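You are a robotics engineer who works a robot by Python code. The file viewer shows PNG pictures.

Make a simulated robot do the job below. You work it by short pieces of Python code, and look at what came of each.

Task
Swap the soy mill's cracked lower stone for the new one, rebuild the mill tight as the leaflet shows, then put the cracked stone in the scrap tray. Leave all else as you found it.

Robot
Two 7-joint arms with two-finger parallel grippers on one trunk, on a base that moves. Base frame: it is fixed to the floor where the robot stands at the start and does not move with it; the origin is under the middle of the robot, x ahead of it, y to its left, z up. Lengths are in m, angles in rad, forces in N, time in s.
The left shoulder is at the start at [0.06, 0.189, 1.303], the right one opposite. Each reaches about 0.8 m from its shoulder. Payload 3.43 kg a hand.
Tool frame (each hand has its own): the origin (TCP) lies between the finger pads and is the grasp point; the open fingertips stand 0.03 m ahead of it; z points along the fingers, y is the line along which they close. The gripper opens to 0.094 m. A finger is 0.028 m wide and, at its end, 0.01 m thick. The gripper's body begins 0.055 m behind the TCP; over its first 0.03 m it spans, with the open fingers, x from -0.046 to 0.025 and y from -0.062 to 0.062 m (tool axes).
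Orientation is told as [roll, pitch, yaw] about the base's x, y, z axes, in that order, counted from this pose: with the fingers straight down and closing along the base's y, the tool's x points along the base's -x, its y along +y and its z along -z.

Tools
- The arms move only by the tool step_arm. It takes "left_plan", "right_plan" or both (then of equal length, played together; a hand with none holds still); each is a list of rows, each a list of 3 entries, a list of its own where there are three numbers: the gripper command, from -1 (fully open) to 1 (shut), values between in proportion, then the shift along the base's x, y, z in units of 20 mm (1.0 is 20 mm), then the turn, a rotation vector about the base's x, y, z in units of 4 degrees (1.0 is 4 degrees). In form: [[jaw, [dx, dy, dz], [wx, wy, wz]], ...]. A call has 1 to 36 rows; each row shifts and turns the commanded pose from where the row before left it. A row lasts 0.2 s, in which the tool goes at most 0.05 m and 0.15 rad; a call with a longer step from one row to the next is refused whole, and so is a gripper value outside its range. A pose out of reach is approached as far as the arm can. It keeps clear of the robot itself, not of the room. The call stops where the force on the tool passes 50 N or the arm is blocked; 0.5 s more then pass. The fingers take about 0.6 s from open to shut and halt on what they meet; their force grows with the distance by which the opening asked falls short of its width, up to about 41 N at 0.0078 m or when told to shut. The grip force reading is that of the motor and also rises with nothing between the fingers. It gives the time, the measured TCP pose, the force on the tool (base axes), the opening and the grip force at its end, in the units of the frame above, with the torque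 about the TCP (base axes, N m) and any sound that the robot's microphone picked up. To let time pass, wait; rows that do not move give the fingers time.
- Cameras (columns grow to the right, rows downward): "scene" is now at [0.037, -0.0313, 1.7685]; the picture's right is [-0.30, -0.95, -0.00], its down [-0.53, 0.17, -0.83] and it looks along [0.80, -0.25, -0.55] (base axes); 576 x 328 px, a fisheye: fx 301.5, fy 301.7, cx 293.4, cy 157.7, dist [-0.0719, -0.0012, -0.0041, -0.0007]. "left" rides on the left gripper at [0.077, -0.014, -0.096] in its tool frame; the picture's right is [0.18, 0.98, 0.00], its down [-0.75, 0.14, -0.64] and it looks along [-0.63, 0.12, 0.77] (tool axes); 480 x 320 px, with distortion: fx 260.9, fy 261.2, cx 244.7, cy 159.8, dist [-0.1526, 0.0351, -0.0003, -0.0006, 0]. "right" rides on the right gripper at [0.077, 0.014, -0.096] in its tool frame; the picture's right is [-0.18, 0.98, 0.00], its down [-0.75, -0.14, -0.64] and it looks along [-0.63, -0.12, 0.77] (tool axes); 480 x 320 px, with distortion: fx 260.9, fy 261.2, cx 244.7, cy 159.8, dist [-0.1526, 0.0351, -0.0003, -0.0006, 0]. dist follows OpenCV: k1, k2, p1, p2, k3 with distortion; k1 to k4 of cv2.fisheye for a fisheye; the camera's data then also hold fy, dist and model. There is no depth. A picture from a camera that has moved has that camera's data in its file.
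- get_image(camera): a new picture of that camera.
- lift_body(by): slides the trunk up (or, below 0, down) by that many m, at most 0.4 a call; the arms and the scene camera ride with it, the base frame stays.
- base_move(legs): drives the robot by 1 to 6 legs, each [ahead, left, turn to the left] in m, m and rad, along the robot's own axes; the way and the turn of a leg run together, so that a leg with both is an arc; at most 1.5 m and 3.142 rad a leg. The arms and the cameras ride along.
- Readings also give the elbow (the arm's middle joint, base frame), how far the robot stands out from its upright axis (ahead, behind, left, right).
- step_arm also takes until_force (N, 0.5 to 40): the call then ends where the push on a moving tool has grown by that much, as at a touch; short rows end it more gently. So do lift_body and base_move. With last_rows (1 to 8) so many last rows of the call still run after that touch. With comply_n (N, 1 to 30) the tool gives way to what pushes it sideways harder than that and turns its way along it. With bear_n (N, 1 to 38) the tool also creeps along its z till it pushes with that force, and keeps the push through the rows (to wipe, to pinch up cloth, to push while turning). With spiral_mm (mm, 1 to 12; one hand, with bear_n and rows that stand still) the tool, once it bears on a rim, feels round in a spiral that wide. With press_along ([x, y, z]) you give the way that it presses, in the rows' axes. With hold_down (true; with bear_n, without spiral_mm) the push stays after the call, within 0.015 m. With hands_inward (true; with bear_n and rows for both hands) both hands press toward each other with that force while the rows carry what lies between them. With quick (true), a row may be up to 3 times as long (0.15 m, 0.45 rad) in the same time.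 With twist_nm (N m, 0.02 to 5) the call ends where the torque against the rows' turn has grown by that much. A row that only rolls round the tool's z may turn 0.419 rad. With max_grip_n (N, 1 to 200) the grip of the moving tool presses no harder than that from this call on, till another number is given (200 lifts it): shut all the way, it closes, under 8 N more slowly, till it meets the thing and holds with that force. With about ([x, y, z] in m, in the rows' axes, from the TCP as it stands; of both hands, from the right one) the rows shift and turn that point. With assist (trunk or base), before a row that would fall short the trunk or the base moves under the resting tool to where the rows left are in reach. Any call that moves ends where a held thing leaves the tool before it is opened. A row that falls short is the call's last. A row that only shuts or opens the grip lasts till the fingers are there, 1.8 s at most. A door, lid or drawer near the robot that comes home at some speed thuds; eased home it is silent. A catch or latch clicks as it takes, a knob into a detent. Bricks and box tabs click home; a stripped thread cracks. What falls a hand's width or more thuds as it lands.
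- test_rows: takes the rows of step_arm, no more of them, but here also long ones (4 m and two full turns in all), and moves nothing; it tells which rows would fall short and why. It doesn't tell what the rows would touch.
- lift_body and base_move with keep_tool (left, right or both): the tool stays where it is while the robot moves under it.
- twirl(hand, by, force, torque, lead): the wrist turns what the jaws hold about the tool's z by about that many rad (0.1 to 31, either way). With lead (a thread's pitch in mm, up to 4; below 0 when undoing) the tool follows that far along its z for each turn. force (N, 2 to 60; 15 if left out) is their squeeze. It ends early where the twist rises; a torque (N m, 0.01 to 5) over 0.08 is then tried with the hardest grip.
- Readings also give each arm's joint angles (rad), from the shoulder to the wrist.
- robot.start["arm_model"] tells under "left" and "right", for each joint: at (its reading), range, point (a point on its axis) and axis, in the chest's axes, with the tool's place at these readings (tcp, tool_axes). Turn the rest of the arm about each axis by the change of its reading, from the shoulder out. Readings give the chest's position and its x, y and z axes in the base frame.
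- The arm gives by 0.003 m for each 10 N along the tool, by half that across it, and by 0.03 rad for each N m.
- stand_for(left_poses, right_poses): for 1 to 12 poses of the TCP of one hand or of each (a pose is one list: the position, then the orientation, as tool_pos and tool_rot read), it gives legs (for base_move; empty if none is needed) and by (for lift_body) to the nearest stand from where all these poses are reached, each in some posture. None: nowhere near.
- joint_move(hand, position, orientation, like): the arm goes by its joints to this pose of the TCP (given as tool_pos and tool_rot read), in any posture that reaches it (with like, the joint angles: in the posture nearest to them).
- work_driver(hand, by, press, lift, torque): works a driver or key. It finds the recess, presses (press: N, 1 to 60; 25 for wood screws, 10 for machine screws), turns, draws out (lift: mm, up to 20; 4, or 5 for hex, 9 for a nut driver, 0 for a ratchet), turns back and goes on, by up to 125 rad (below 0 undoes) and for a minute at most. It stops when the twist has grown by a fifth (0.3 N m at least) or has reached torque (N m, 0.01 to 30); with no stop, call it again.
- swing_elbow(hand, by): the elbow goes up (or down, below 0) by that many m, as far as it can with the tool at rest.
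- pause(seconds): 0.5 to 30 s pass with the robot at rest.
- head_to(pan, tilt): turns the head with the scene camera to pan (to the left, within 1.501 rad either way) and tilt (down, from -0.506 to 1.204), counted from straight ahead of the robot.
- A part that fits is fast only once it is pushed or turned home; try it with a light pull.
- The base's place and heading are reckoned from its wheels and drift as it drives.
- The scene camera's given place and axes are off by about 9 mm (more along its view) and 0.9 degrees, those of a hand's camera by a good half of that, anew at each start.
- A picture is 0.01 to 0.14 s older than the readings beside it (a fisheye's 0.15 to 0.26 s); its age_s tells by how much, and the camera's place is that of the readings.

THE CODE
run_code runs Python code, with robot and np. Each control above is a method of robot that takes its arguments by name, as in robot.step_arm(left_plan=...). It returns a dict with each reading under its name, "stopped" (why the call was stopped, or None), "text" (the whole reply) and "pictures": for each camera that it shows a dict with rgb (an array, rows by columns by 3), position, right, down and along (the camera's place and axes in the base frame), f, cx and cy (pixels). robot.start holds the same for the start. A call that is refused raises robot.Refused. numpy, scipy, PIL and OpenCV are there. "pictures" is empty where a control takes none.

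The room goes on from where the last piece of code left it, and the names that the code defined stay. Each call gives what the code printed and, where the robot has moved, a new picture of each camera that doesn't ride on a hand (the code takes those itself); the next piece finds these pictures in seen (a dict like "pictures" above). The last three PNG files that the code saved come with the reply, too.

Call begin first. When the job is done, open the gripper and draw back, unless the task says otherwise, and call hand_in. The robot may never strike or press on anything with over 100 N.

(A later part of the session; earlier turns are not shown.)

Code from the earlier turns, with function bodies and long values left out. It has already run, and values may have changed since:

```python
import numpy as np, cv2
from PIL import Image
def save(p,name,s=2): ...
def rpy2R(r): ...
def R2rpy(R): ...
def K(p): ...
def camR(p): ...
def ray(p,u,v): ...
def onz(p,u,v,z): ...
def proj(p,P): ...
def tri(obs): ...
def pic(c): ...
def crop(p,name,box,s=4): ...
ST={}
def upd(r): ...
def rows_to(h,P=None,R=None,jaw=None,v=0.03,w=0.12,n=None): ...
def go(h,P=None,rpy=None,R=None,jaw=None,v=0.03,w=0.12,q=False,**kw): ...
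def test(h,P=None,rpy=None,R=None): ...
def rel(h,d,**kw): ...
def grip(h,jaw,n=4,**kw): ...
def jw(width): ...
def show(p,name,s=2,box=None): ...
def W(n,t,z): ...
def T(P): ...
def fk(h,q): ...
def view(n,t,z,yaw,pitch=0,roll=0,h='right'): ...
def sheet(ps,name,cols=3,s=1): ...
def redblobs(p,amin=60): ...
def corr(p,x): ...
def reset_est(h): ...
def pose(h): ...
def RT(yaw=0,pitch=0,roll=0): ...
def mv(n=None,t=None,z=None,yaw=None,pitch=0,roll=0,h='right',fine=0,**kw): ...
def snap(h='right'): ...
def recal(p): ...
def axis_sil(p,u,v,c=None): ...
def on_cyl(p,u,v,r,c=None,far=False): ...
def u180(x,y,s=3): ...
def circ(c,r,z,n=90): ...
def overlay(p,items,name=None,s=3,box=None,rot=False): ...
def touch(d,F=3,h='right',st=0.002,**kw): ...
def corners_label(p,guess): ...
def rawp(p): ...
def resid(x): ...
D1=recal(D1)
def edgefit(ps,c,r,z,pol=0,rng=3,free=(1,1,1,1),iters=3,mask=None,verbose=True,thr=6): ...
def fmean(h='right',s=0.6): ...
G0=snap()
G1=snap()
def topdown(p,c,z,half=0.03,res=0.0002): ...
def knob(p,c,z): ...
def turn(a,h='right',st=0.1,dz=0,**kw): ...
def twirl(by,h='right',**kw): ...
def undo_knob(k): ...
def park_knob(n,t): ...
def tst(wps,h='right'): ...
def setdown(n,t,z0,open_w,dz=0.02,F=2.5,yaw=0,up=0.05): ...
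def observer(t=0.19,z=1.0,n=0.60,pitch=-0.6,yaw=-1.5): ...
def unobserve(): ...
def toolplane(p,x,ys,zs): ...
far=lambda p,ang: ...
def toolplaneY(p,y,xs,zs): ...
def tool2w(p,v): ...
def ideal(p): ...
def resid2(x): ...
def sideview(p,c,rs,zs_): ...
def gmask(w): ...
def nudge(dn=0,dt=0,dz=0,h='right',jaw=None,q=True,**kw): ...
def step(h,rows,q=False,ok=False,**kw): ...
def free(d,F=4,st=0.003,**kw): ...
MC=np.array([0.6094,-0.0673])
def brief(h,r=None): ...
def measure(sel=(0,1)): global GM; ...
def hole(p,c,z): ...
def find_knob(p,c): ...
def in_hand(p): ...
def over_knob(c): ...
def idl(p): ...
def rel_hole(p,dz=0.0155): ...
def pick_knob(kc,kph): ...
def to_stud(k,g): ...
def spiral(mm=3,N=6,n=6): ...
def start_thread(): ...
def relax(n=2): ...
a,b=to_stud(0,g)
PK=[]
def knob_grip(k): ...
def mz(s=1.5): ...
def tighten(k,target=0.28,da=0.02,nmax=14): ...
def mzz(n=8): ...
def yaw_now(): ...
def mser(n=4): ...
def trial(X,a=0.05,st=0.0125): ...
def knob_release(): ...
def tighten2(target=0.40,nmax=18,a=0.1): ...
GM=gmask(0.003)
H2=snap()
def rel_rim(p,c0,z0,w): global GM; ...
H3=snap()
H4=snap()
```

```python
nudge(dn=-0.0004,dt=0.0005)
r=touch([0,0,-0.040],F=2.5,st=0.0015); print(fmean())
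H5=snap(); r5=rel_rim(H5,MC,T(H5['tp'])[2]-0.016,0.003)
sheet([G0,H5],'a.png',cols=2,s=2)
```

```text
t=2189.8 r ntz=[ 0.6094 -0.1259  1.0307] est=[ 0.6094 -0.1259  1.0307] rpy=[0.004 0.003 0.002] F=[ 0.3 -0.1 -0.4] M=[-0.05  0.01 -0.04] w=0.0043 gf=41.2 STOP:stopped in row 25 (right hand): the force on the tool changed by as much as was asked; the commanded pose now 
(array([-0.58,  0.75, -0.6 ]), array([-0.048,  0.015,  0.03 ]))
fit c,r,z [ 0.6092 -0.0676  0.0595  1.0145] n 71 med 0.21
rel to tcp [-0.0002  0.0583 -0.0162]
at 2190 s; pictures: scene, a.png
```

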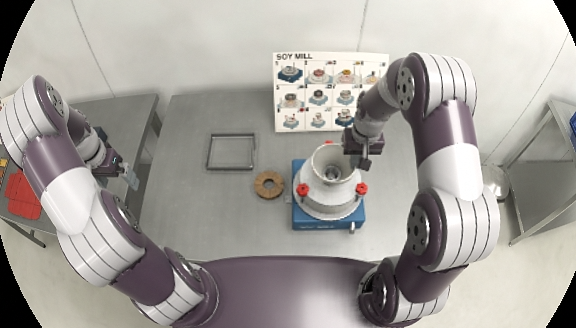

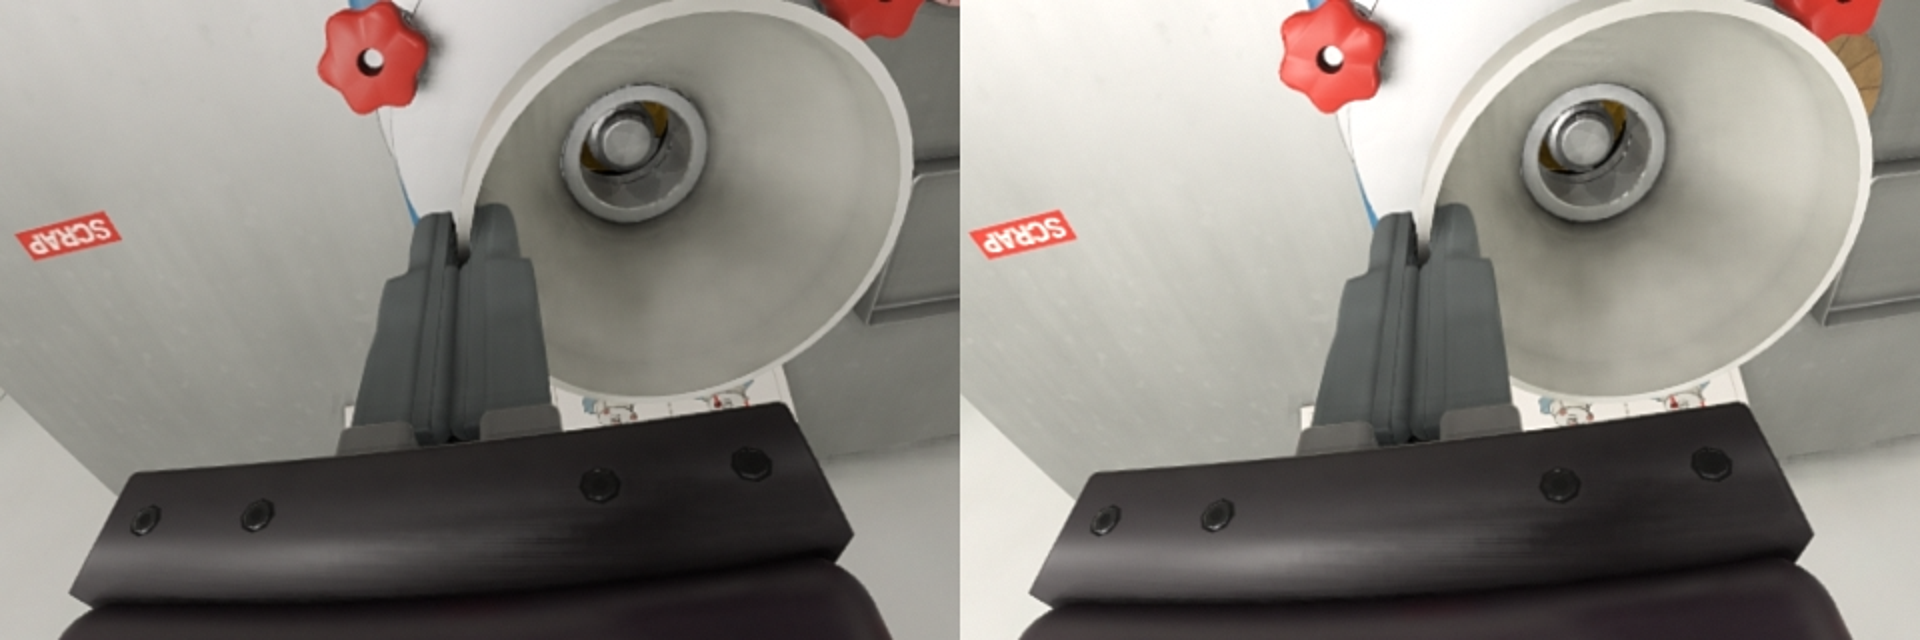

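```python
nudge(dz=-0.0007); print(fmean())
grip('right',jw(0.018),n=3)
H6=snap(); rel_rim(H6,MC,1.015,0.018)
free([0,0,0.06],F=3,st=0.004)
mv(0.60,-0.24,1.10,q=True)
mv(0.60,-0.24,1.06,yaw=1.0,pitch=-0.3,q=True,w=0.14,jaw=-1)
mv(0.60,-0.24,1.02,yaw=1.4,pitch=-0.6,q=True,w=0.14)
S2=view(0.60,-0.22,1.0,1.4,-0.6)
sheet([D1,S2],'a.png',cols=2,s=2)
mv(0.60,-0.26,1.04,yaw=1.4,pitch=-0.6,q=True)
mv(0.56,-0.32,1.10,yaw=0,pitch=0,q=True,w=0.14)
```

```text
(array([-0.34, -0.23,  0.4 ]), array([0.031, 0.032, 0.01 ]))
t=2192.4 r ntz=[ 0.6092 -0.1253  1.0309] est=[ 0.6093 -0.1256  1.0305] rpy=[0.005 0.004 0.004] F=[0.7 0.2 0.5] M=[0.   0.   0.01] w=0.0181 gf=0.0
fit c,r,z [ 0.6089 -0.0671  0.0595  1.015 ] n 67 med 0.22
rel to tcp [-0.0004  0.0585 -0.0154]
t=2195.8 r ntz=[ 0.6082 -0.1237  1.0908] est=[ 0.6086 -0.1244  1.0907] rpy=[0.005 0.004 0.004] F=[-0.   0.4 -0.1] M=[0.   0.   0.01] w=0.0181 gf=0.1
at 2206 s; pictures: scene, a.png
```

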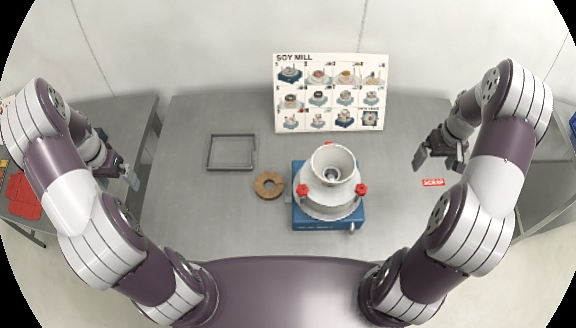

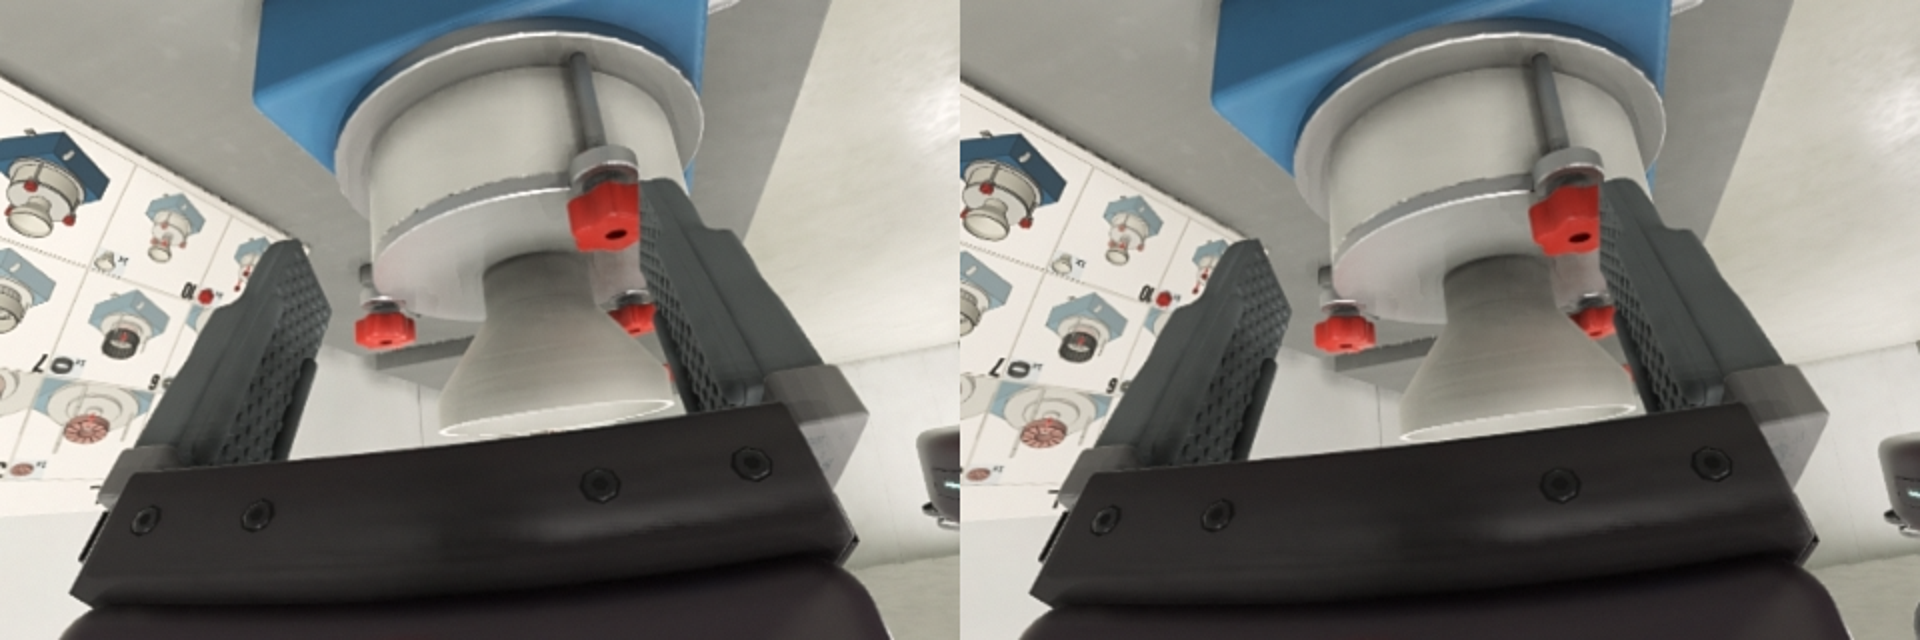

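```python
ims=[]
for pan,tilt in ((1.4,0.7),(-1.4,0.7),(0.7,0.8),(-0.7,0.8)):
    upd(robot.head_to(pan=pan,tilt=tilt)); upd(robot.pause(seconds=0.5)); ims.append(pic('scene'))
upd(robot.head_to(pan=0,tilt=1.0))
im=Image.new('RGB',(576*2,328*2))
for i,p in enumerate(ims): im.paste(Image.fromarray(p['rgb']),(576*(i%2),328*(i//2)))
im.resize((1728,984),Image.LANCZOS).save('a.png')
```

```text
at 2219 s; pictures: scene, a.png
```

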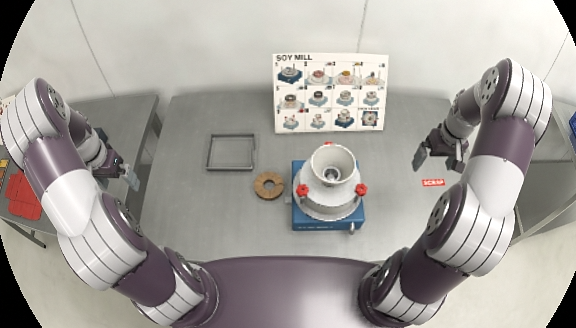

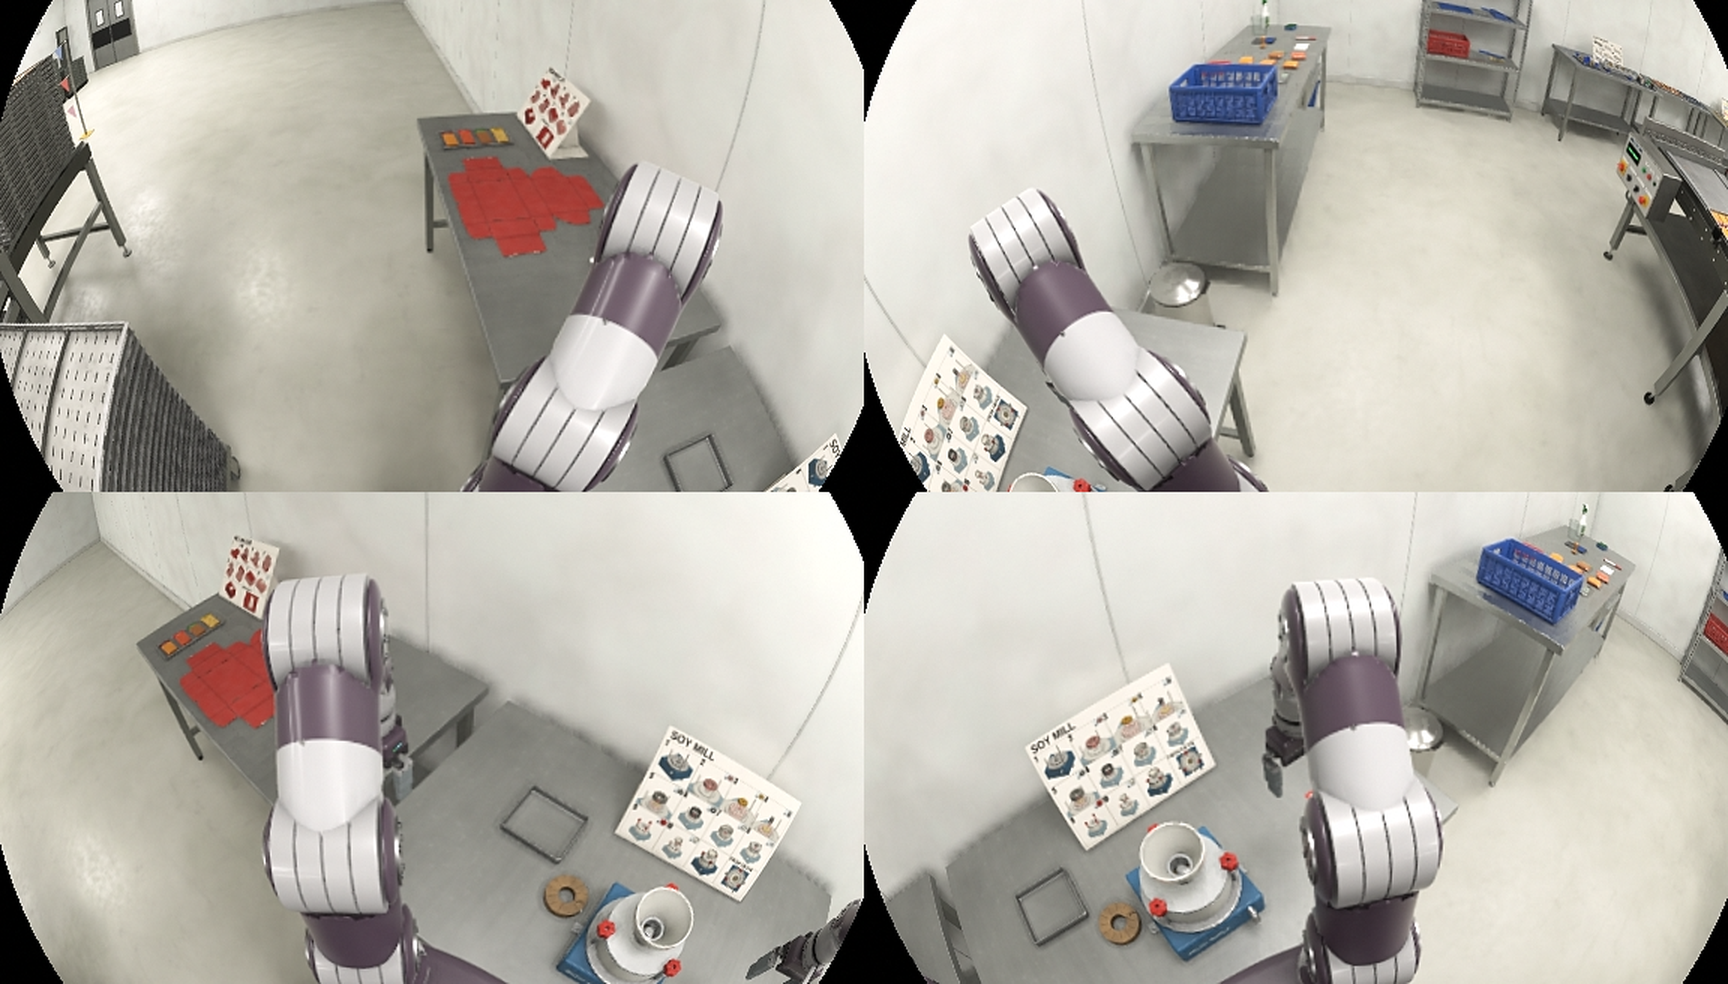

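```python
GM=gmask(0.046)
xs=edgefit([PK[0],a,b] if False else [PK[0]],(0.6575,0.118),0.05,0.80,pol=0,rng=3,free=(1,1,0,0))
overlay(PK[0],[circ(xs[:2],0.05,0.80),circ(xs[:2],0.02,0.80)],'a.png',s=3,box=(240,30,480,230))
print(tst([(0.6575,0.150,1.0,0),(0.6575,0.150,0.821,0),(0.6575,0.15,0.88,0),(0.70,0.22,0.88,0.8),(0.753,0.26,0.88,1.5),(0.753,0.26,0.82,1.5)],'left'))
```

```text
fit c,r,z [0.658 0.116 0.05  0.8  ] n 65 med 0.25
every row is in reach
at 2219 s; pictures: scene, a.png
```

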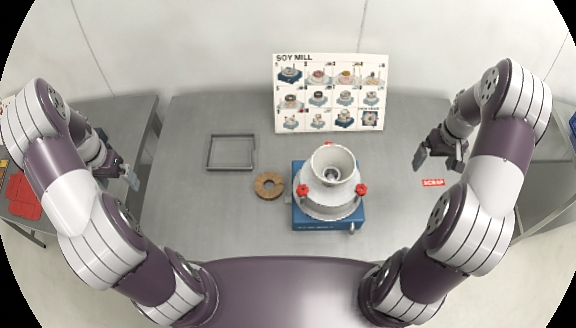

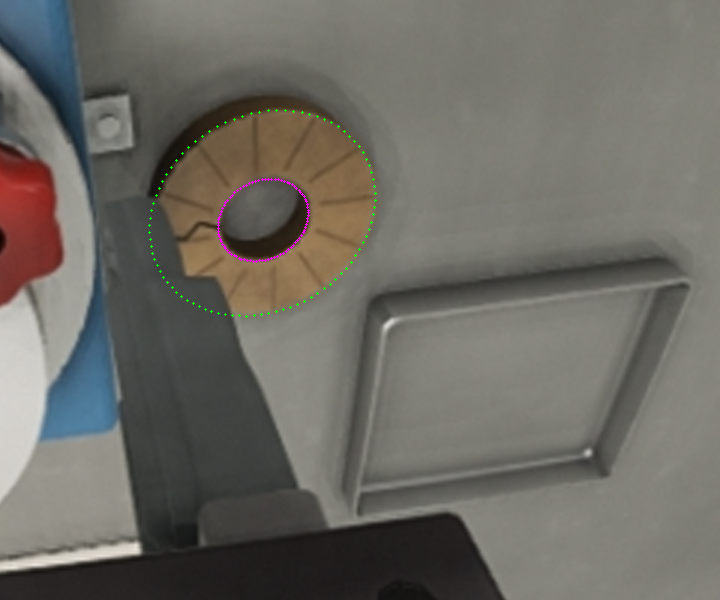

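```python
for u,v in ((385,322),(690,283),(607,476),(356,512)):
    print(T(onz(PK[0],240+u/3,30+v/3,0.805)).round(3))
reset_est('left')
mv(0.60,0.33,1.08,yaw=0,h='left',q=True,jaw=jw(0.052))
mv(0.74,0.26,0.98,yaw=0,h='left',q=True); upd(robot.pause(seconds=0.5)); L0=pic('left')
mv(0.658,0.17,0.95,yaw=0,h='left',q=True)
mv(0.658,0.150,0.90,yaw=0,h='left',fine=2); upd(robot.pause(seconds=0.5)); L1=pic('left')
i1=overlay(L1,[circ((0.658,0.117),0.05,0.80),circ((0.658,0.117),0.02,0.80)],None,s=2)
i0=overlay(L0,[circ((0.785,0.26),0.05,0.785)],None,s=2)
Image.fromarray(np.hstack([i0,i1])).save('a.png')
```

```text
[0.72  0.177 0.805]
[0.723 0.34  0.805]
[0.864 0.341 0.805]
[0.86  0.178 0.805]
t=2227.1 l ntz=[0.6583 0.1512 0.9007] est=[0.6581 0.1504 0.9002] rpy=[-0.003  0.003  0.006] F=[ 0.3  0.3 -0.2] M=[-0.01 -0.01 -0.02] w=0.0522 gf=0.0
at 2228 s; pictures: scene, a.png
```

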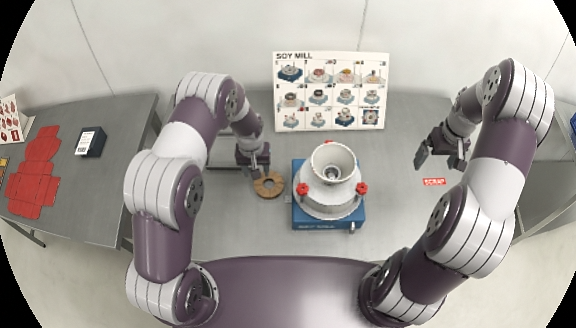

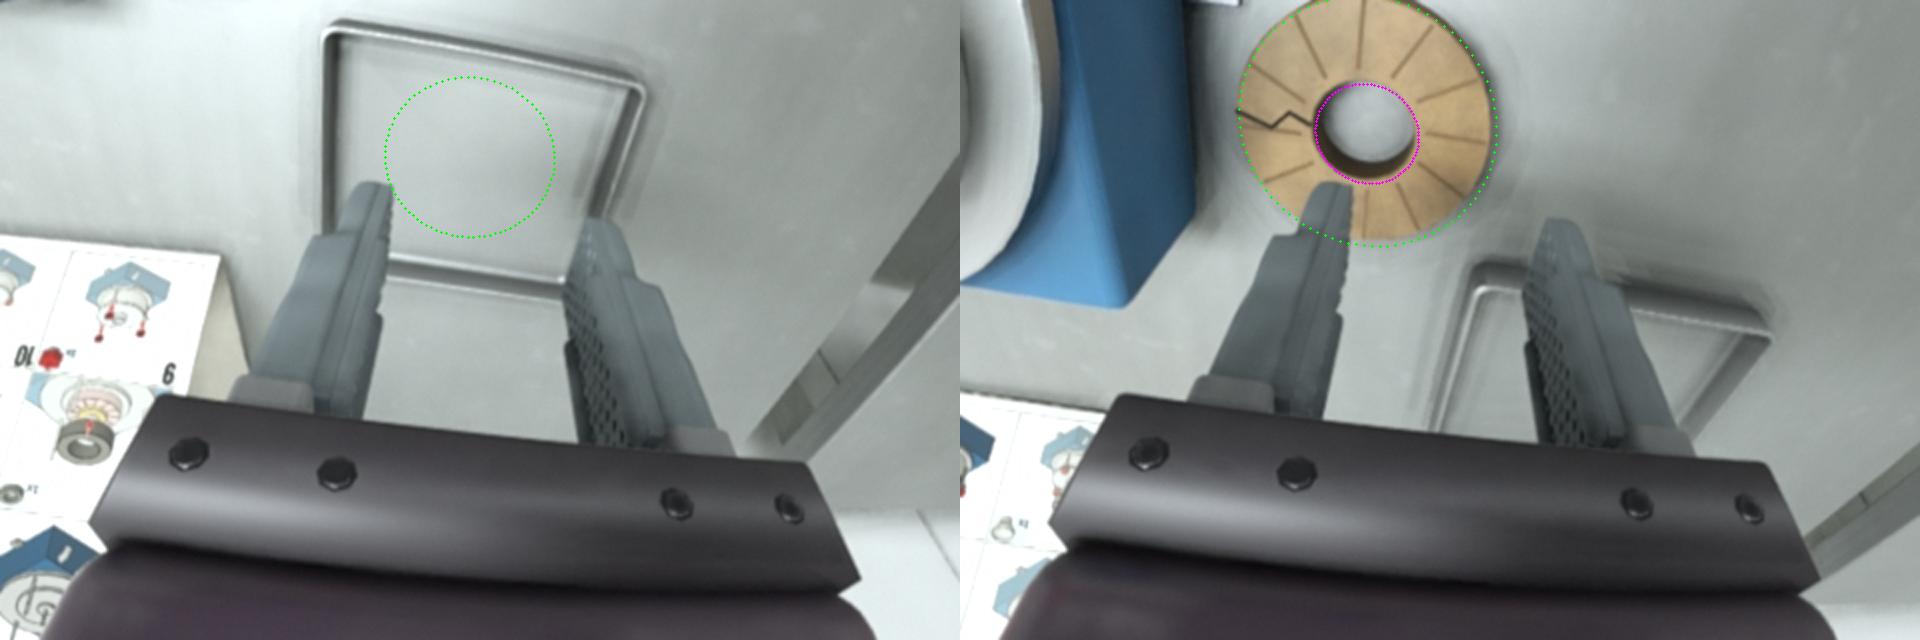

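```python
print(tst([(0.658,0.15,0.821,0),(0.658,0.15,0.87,0),(0.788,0.285,0.87,0),(0.788,0.285,0.82,0)],'left'))
mv(0.6575,0.1485,0.845,yaw=0,h='left',fine=2)
L2=pic('left')
free([0,0,0.821-T(pose('left')[0])[2]],F=3,st=0.002,h='left')
L3=pic('left')
sheet([L2,L3],'a.png',cols=2,s=2)
```

```text
every row is in reach
t=2229.6 l ntz=[0.6574 0.1482 0.8438] est=[0.6575 0.1484 0.8446] rpy=[-0.001  0.005 -0.   ] F=[ 0.9 -0.1  0.9] M=[-0.01  0.02 -0.03] w=0.0522 gf=0.0
t=2232.5 l ntz=[0.6573 0.1488 0.8205] est=[0.6574 0.1485 0.8208] rpy=[0.    0.005 0.002] F=[-0.5  0.1 -0.3] M=[0.03 0.   0.  ] w=0.0522 gf=0.0
at 2233 s; pictures: scene, a.png
```

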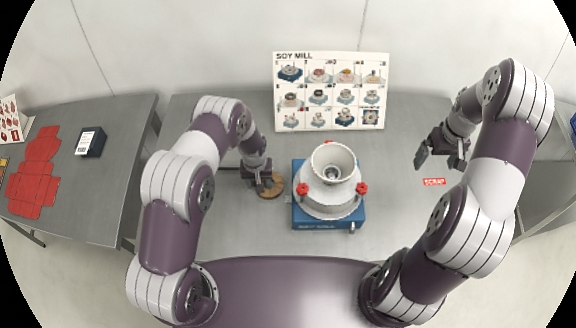

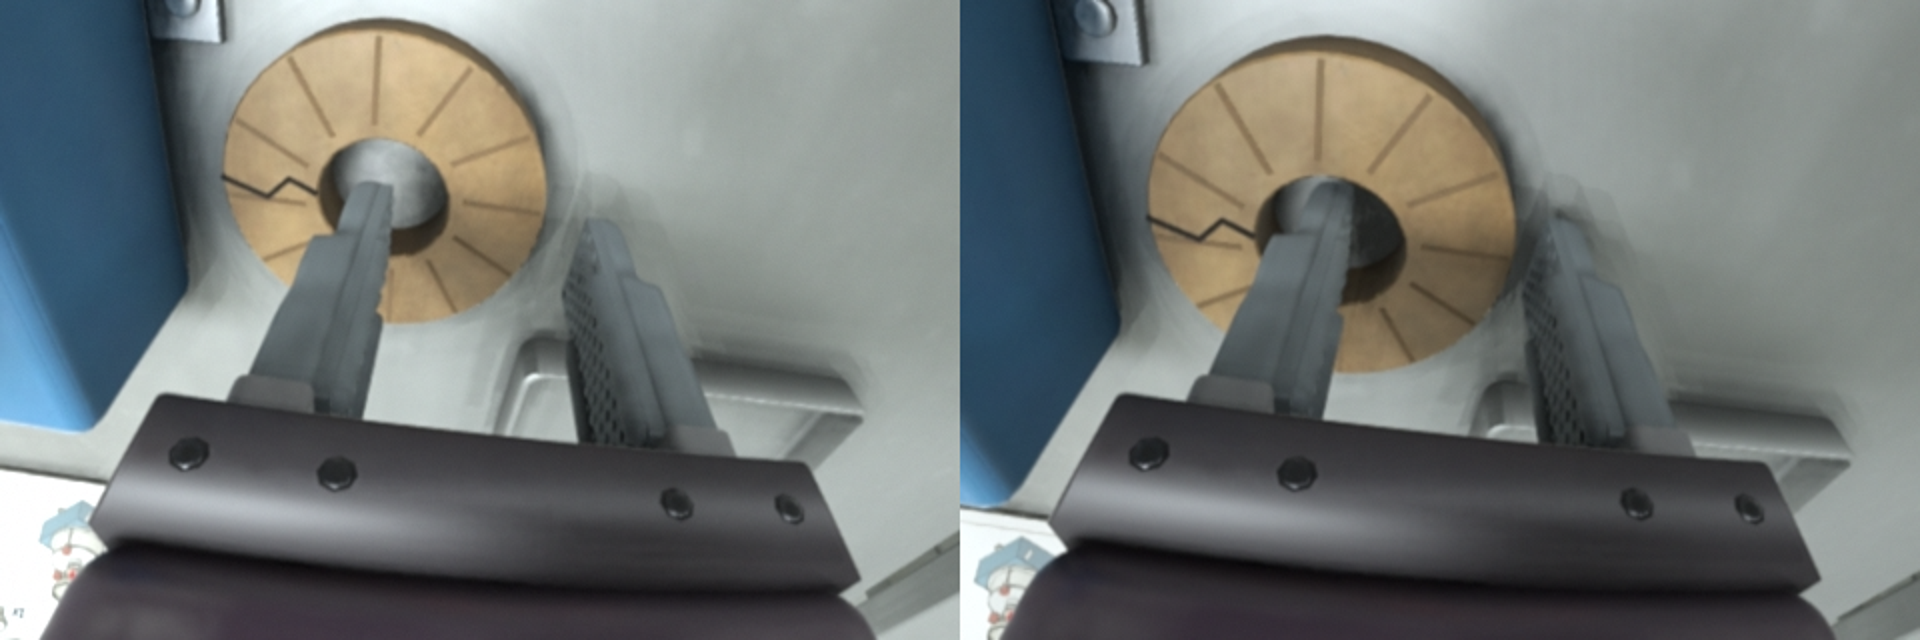

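```python
free([0,0,-0.003],F=3,st=0.0015,h='left',q=True)
grip('left',jw(0.041),n=2,q=True)
grip('left',1,n=6,max_grip_n=35)
assert 0.031<ST['left_grip_width']<0.038
zg=T(pose('left')[0])[2]
free([0,0,0.02],F=9,st=0.003,h='left')
print(fmean('left'))
L4=pic('left'); save(L4,'a.png')
```

```text
t=2236.1 l ntz=[0.656  0.1485 0.8172] est=[0.6565 0.1486 0.8173] rpy=[ 0.003  0.007 -0.009] F=[-3.3  1.6  6.3] M=[ 0.07 -0.24  0.  ] w=0.0348 gf=32.4
t=2238.6 l ntz=[0.6577 0.1493 0.8384] est=[0.6569 0.1488 0.8377] rpy=[ 0.002  0.007 -0.007] F=[-0.7  0.5 -3. ] M=[ 0.1  -0.01  0.  ] w=0.0348 gf=32.5
(array([ 0.37,  0.77, -3.5 ]), array([0.06 , 0.011, 0.01 ]))
at 2239 s; pictures: scene, a.png
```

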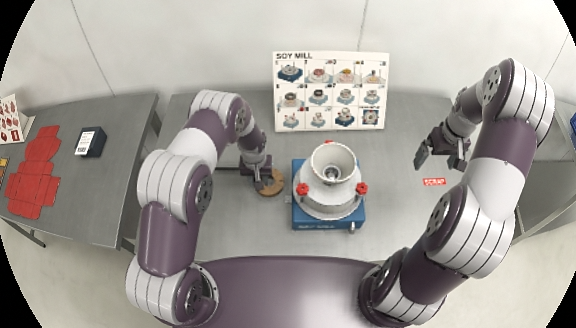

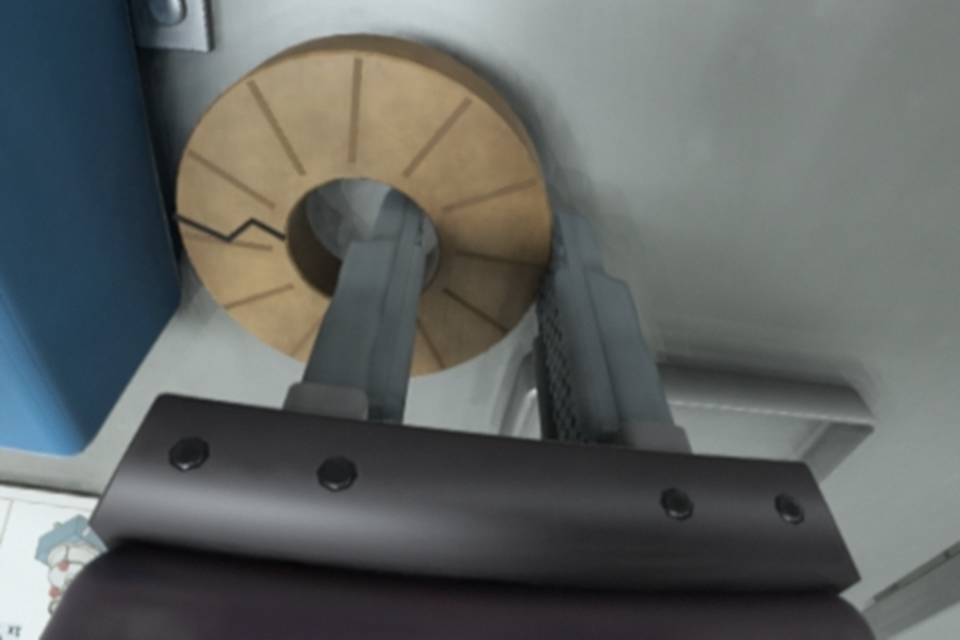

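```python
mv(z=0.88,h='left',q=True,v=0.012)
mv(0.789,0.288,0.88,yaw=0,h='left',v=0.015)
mv(0.789,0.288,0.86,yaw=0,h='left',v=0.012)
upd(robot.pause(seconds=0.5)); L5=pic('left')
overlay(L5,[circ((0.789,0.256),0.05,0.785)],'a.png',s=2)
```

```text
t=2243.5 l ntz=[0.7894 0.2889 0.8786] est=[0.7892 0.2885 0.8792] rpy=[ 0.001 -0.001 -0.001] F=[-0.7 -0.2 -2.9] M=[ 0.13 -0.01  0.03] w=0.0348 gf=32.0
t=2244.5 l ntz=[0.7884 0.2881 0.8613] est=[0.7888 0.288  0.8605] rpy=[-0.005  0.001  0.008] F=[ 0.3 -1.2 -3.8] M=[0.08 0.01 0.01] w=0.0348 gf=32.6
at 2245 s; pictures: scene, a.png
```

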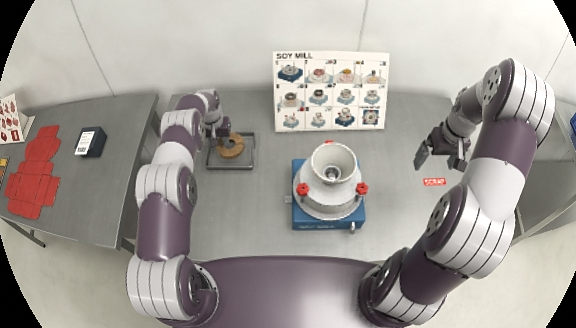

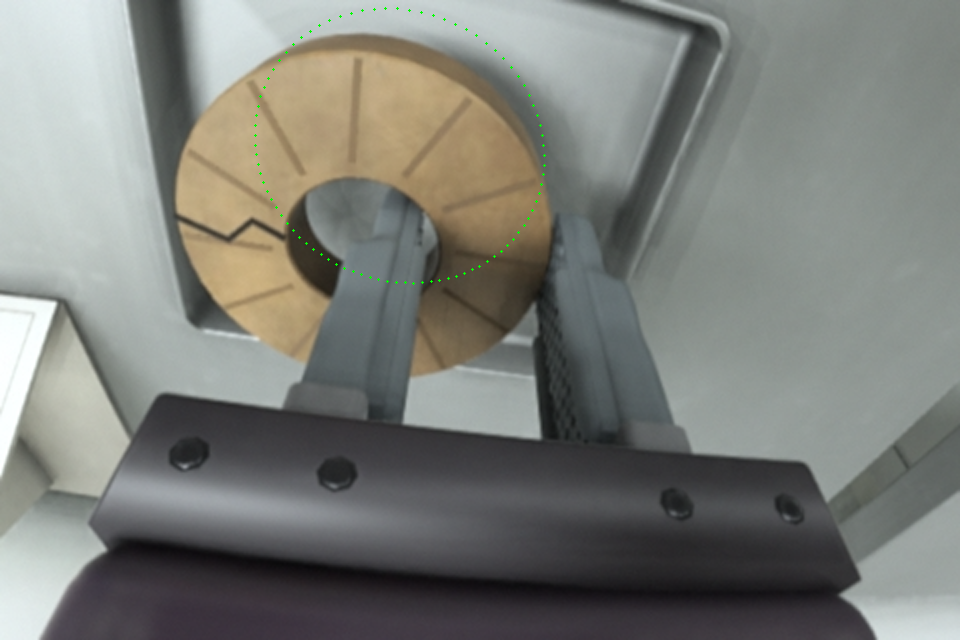

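```python
nudge(dn=0.002,h='left')
r=touch([0,0,-0.05],F=3.5,st=0.0015,h='left'); print(fmean('left'),zg)
L6=pic('left'); save(L6,'a.png')
```

```text
t=2252.2 l ntz=[0.7911 0.2865 0.8214] est=[0.7911 0.2865 0.8214] rpy=[-0.005  0.002  0.009] F=[-0.2  0.  -2.5] M=[ 0.1   0.02 -0.01] w=0.0348 gf=31.5 STOP:stopped in row 28 (left hand): the force on the tool changed by as much as was asked; the commanded pose now l
(array([-0.03,  0.09, -1.5 ]), array([0.11 , 0.018, 0.03 ])) 0.8173193156250002
at 2253 s; pictures: scene, a.png
```

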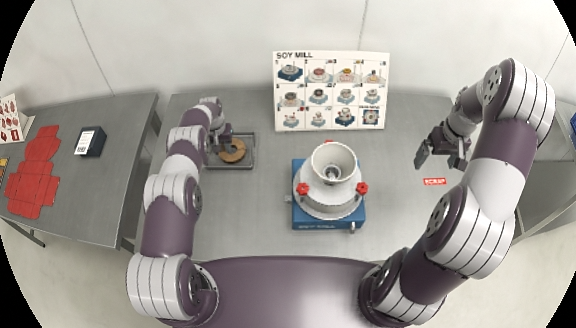

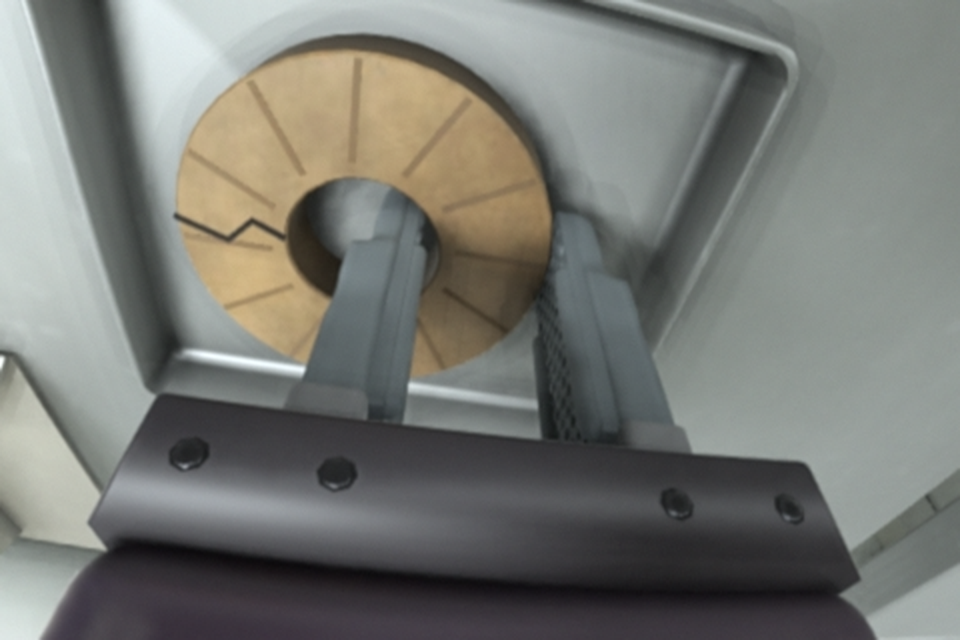

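```python
nudge(dz=-0.0008,h='left'); print(fmean('left'))
grip('left',jw(0.047),n=3)
free([0,0,0.05],F=3,st=0.003,h='left')
mv(0.775,0.27,0.96,yaw=0,h='left',q=True); upd(robot.pause(seconds=0.5))
L7=pic('left'); save(L7,'a.png')
```

```text
(array([-1.03, -0.68, -2.5 ]), array([ 0.082,  0.039, -0.01 ]))
t=2254.6 l ntz=[0.7892 0.2872 0.8211] est=[0.7905 0.2868 0.821 ] rpy=[-0.005  0.002  0.009] F=[-0.5 -0.3 -0.2] M=[ 0.02 -0.02 -0.02] w=0.0469 gf=0.1
t=2258.4 l ntz=[0.7908 0.2863 0.8706] est=[0.7907 0.2865 0.8707] rpy=[-0.005  0.002  0.009] F=[-0.9  0.1  0.6] M=[-0.01  0.01 -0.03] w=0.0469 gf=0.0
at 2260 s; pictures: scene, a.png
```

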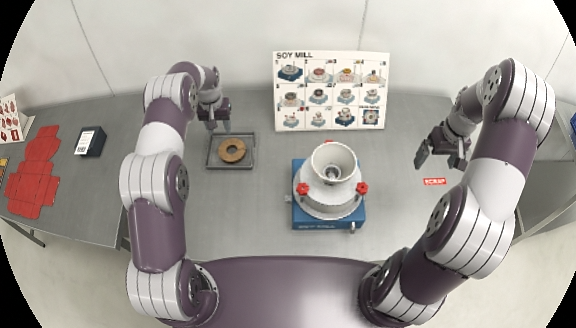

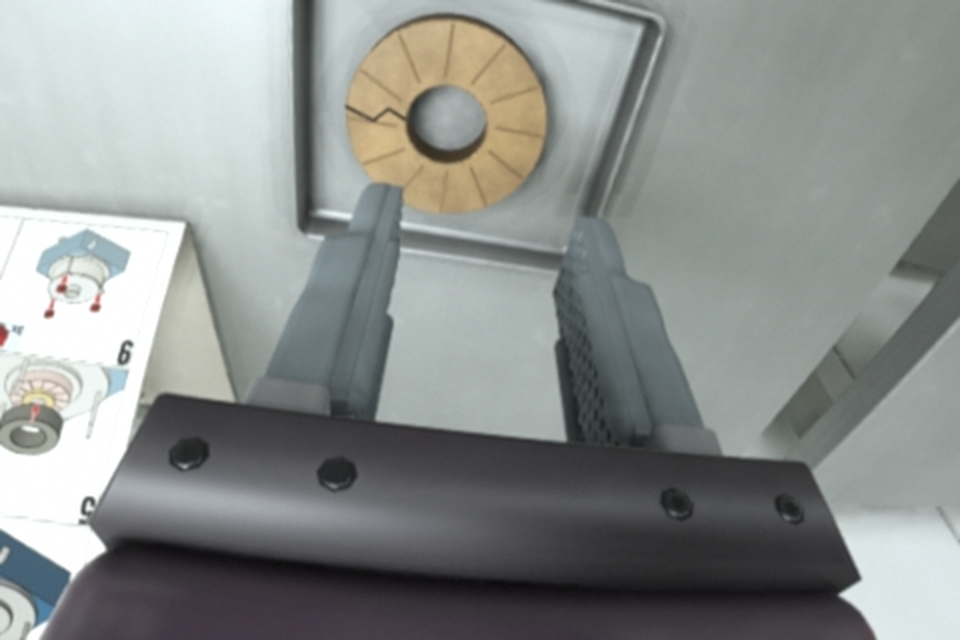

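```python
mv(0.62,0.33,1.05,yaw=0,h='left',q=True,jaw=-1)
mv(0.52,0.42,1.12,yaw=0,h='left',q=True)
mv(0.58,-0.2,1.15,yaw=0,q=True)
F1=view(0.63,-0.09,1.13,0)
mv(0.56,-0.25,1.15,yaw=0,q=True)
mv(0.50,-0.38,1.12,yaw=0,q=True,jaw=-1)
upd(robot.pause(seconds=2))
F2=pic('scene')
save(F1,'a.png'); save(F2,'b.png')
print(ST['left_grip_width'],ST['right_grip_width'])
print([l for l in robot.pause(seconds=0.5)['text'].split('\n') if 'stops' in l])
```

```text
0.0936 0.094
['stops so far: 4, the hardest at 64 N']
at 2274 s; pictures: scene, a.png, b.png
```

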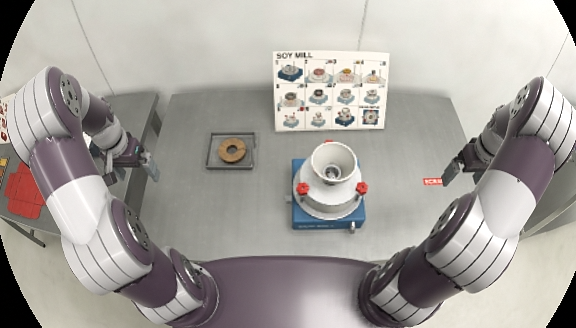

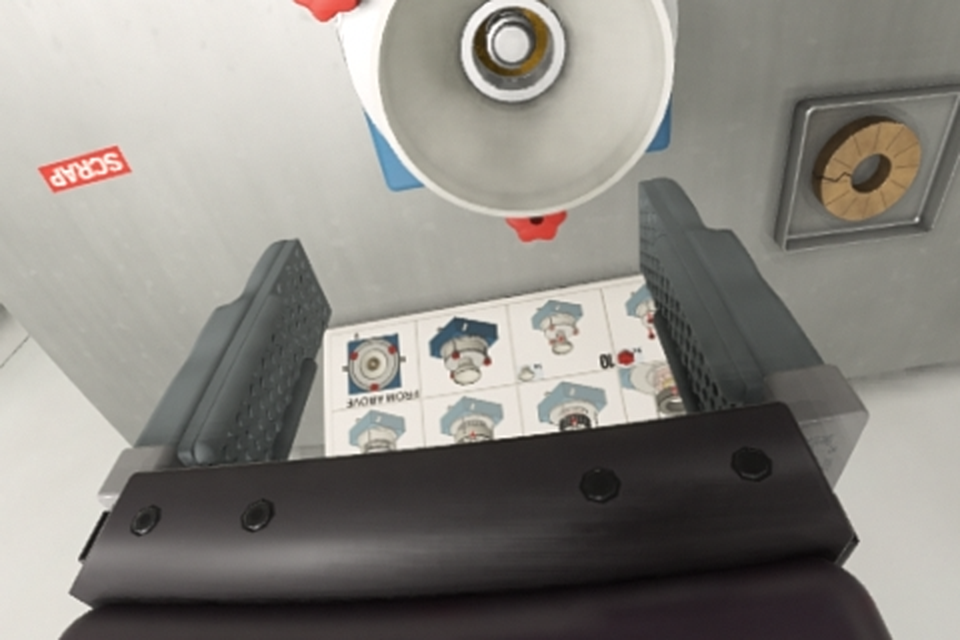

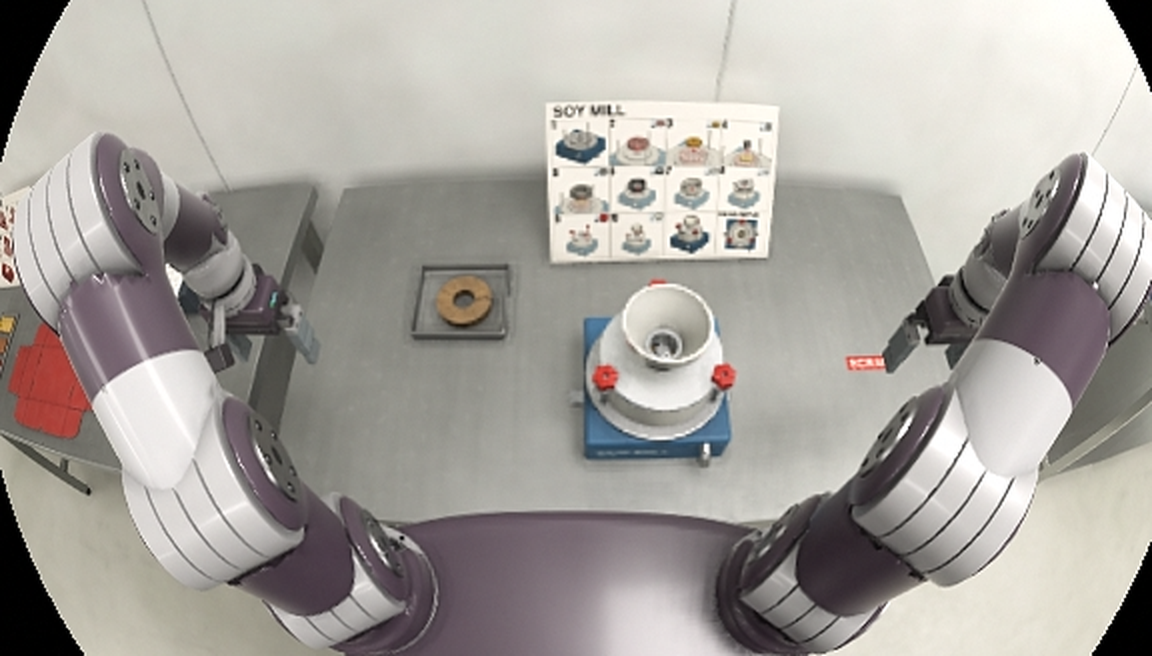

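Request:
hand_in()

```text
Handed in.
```

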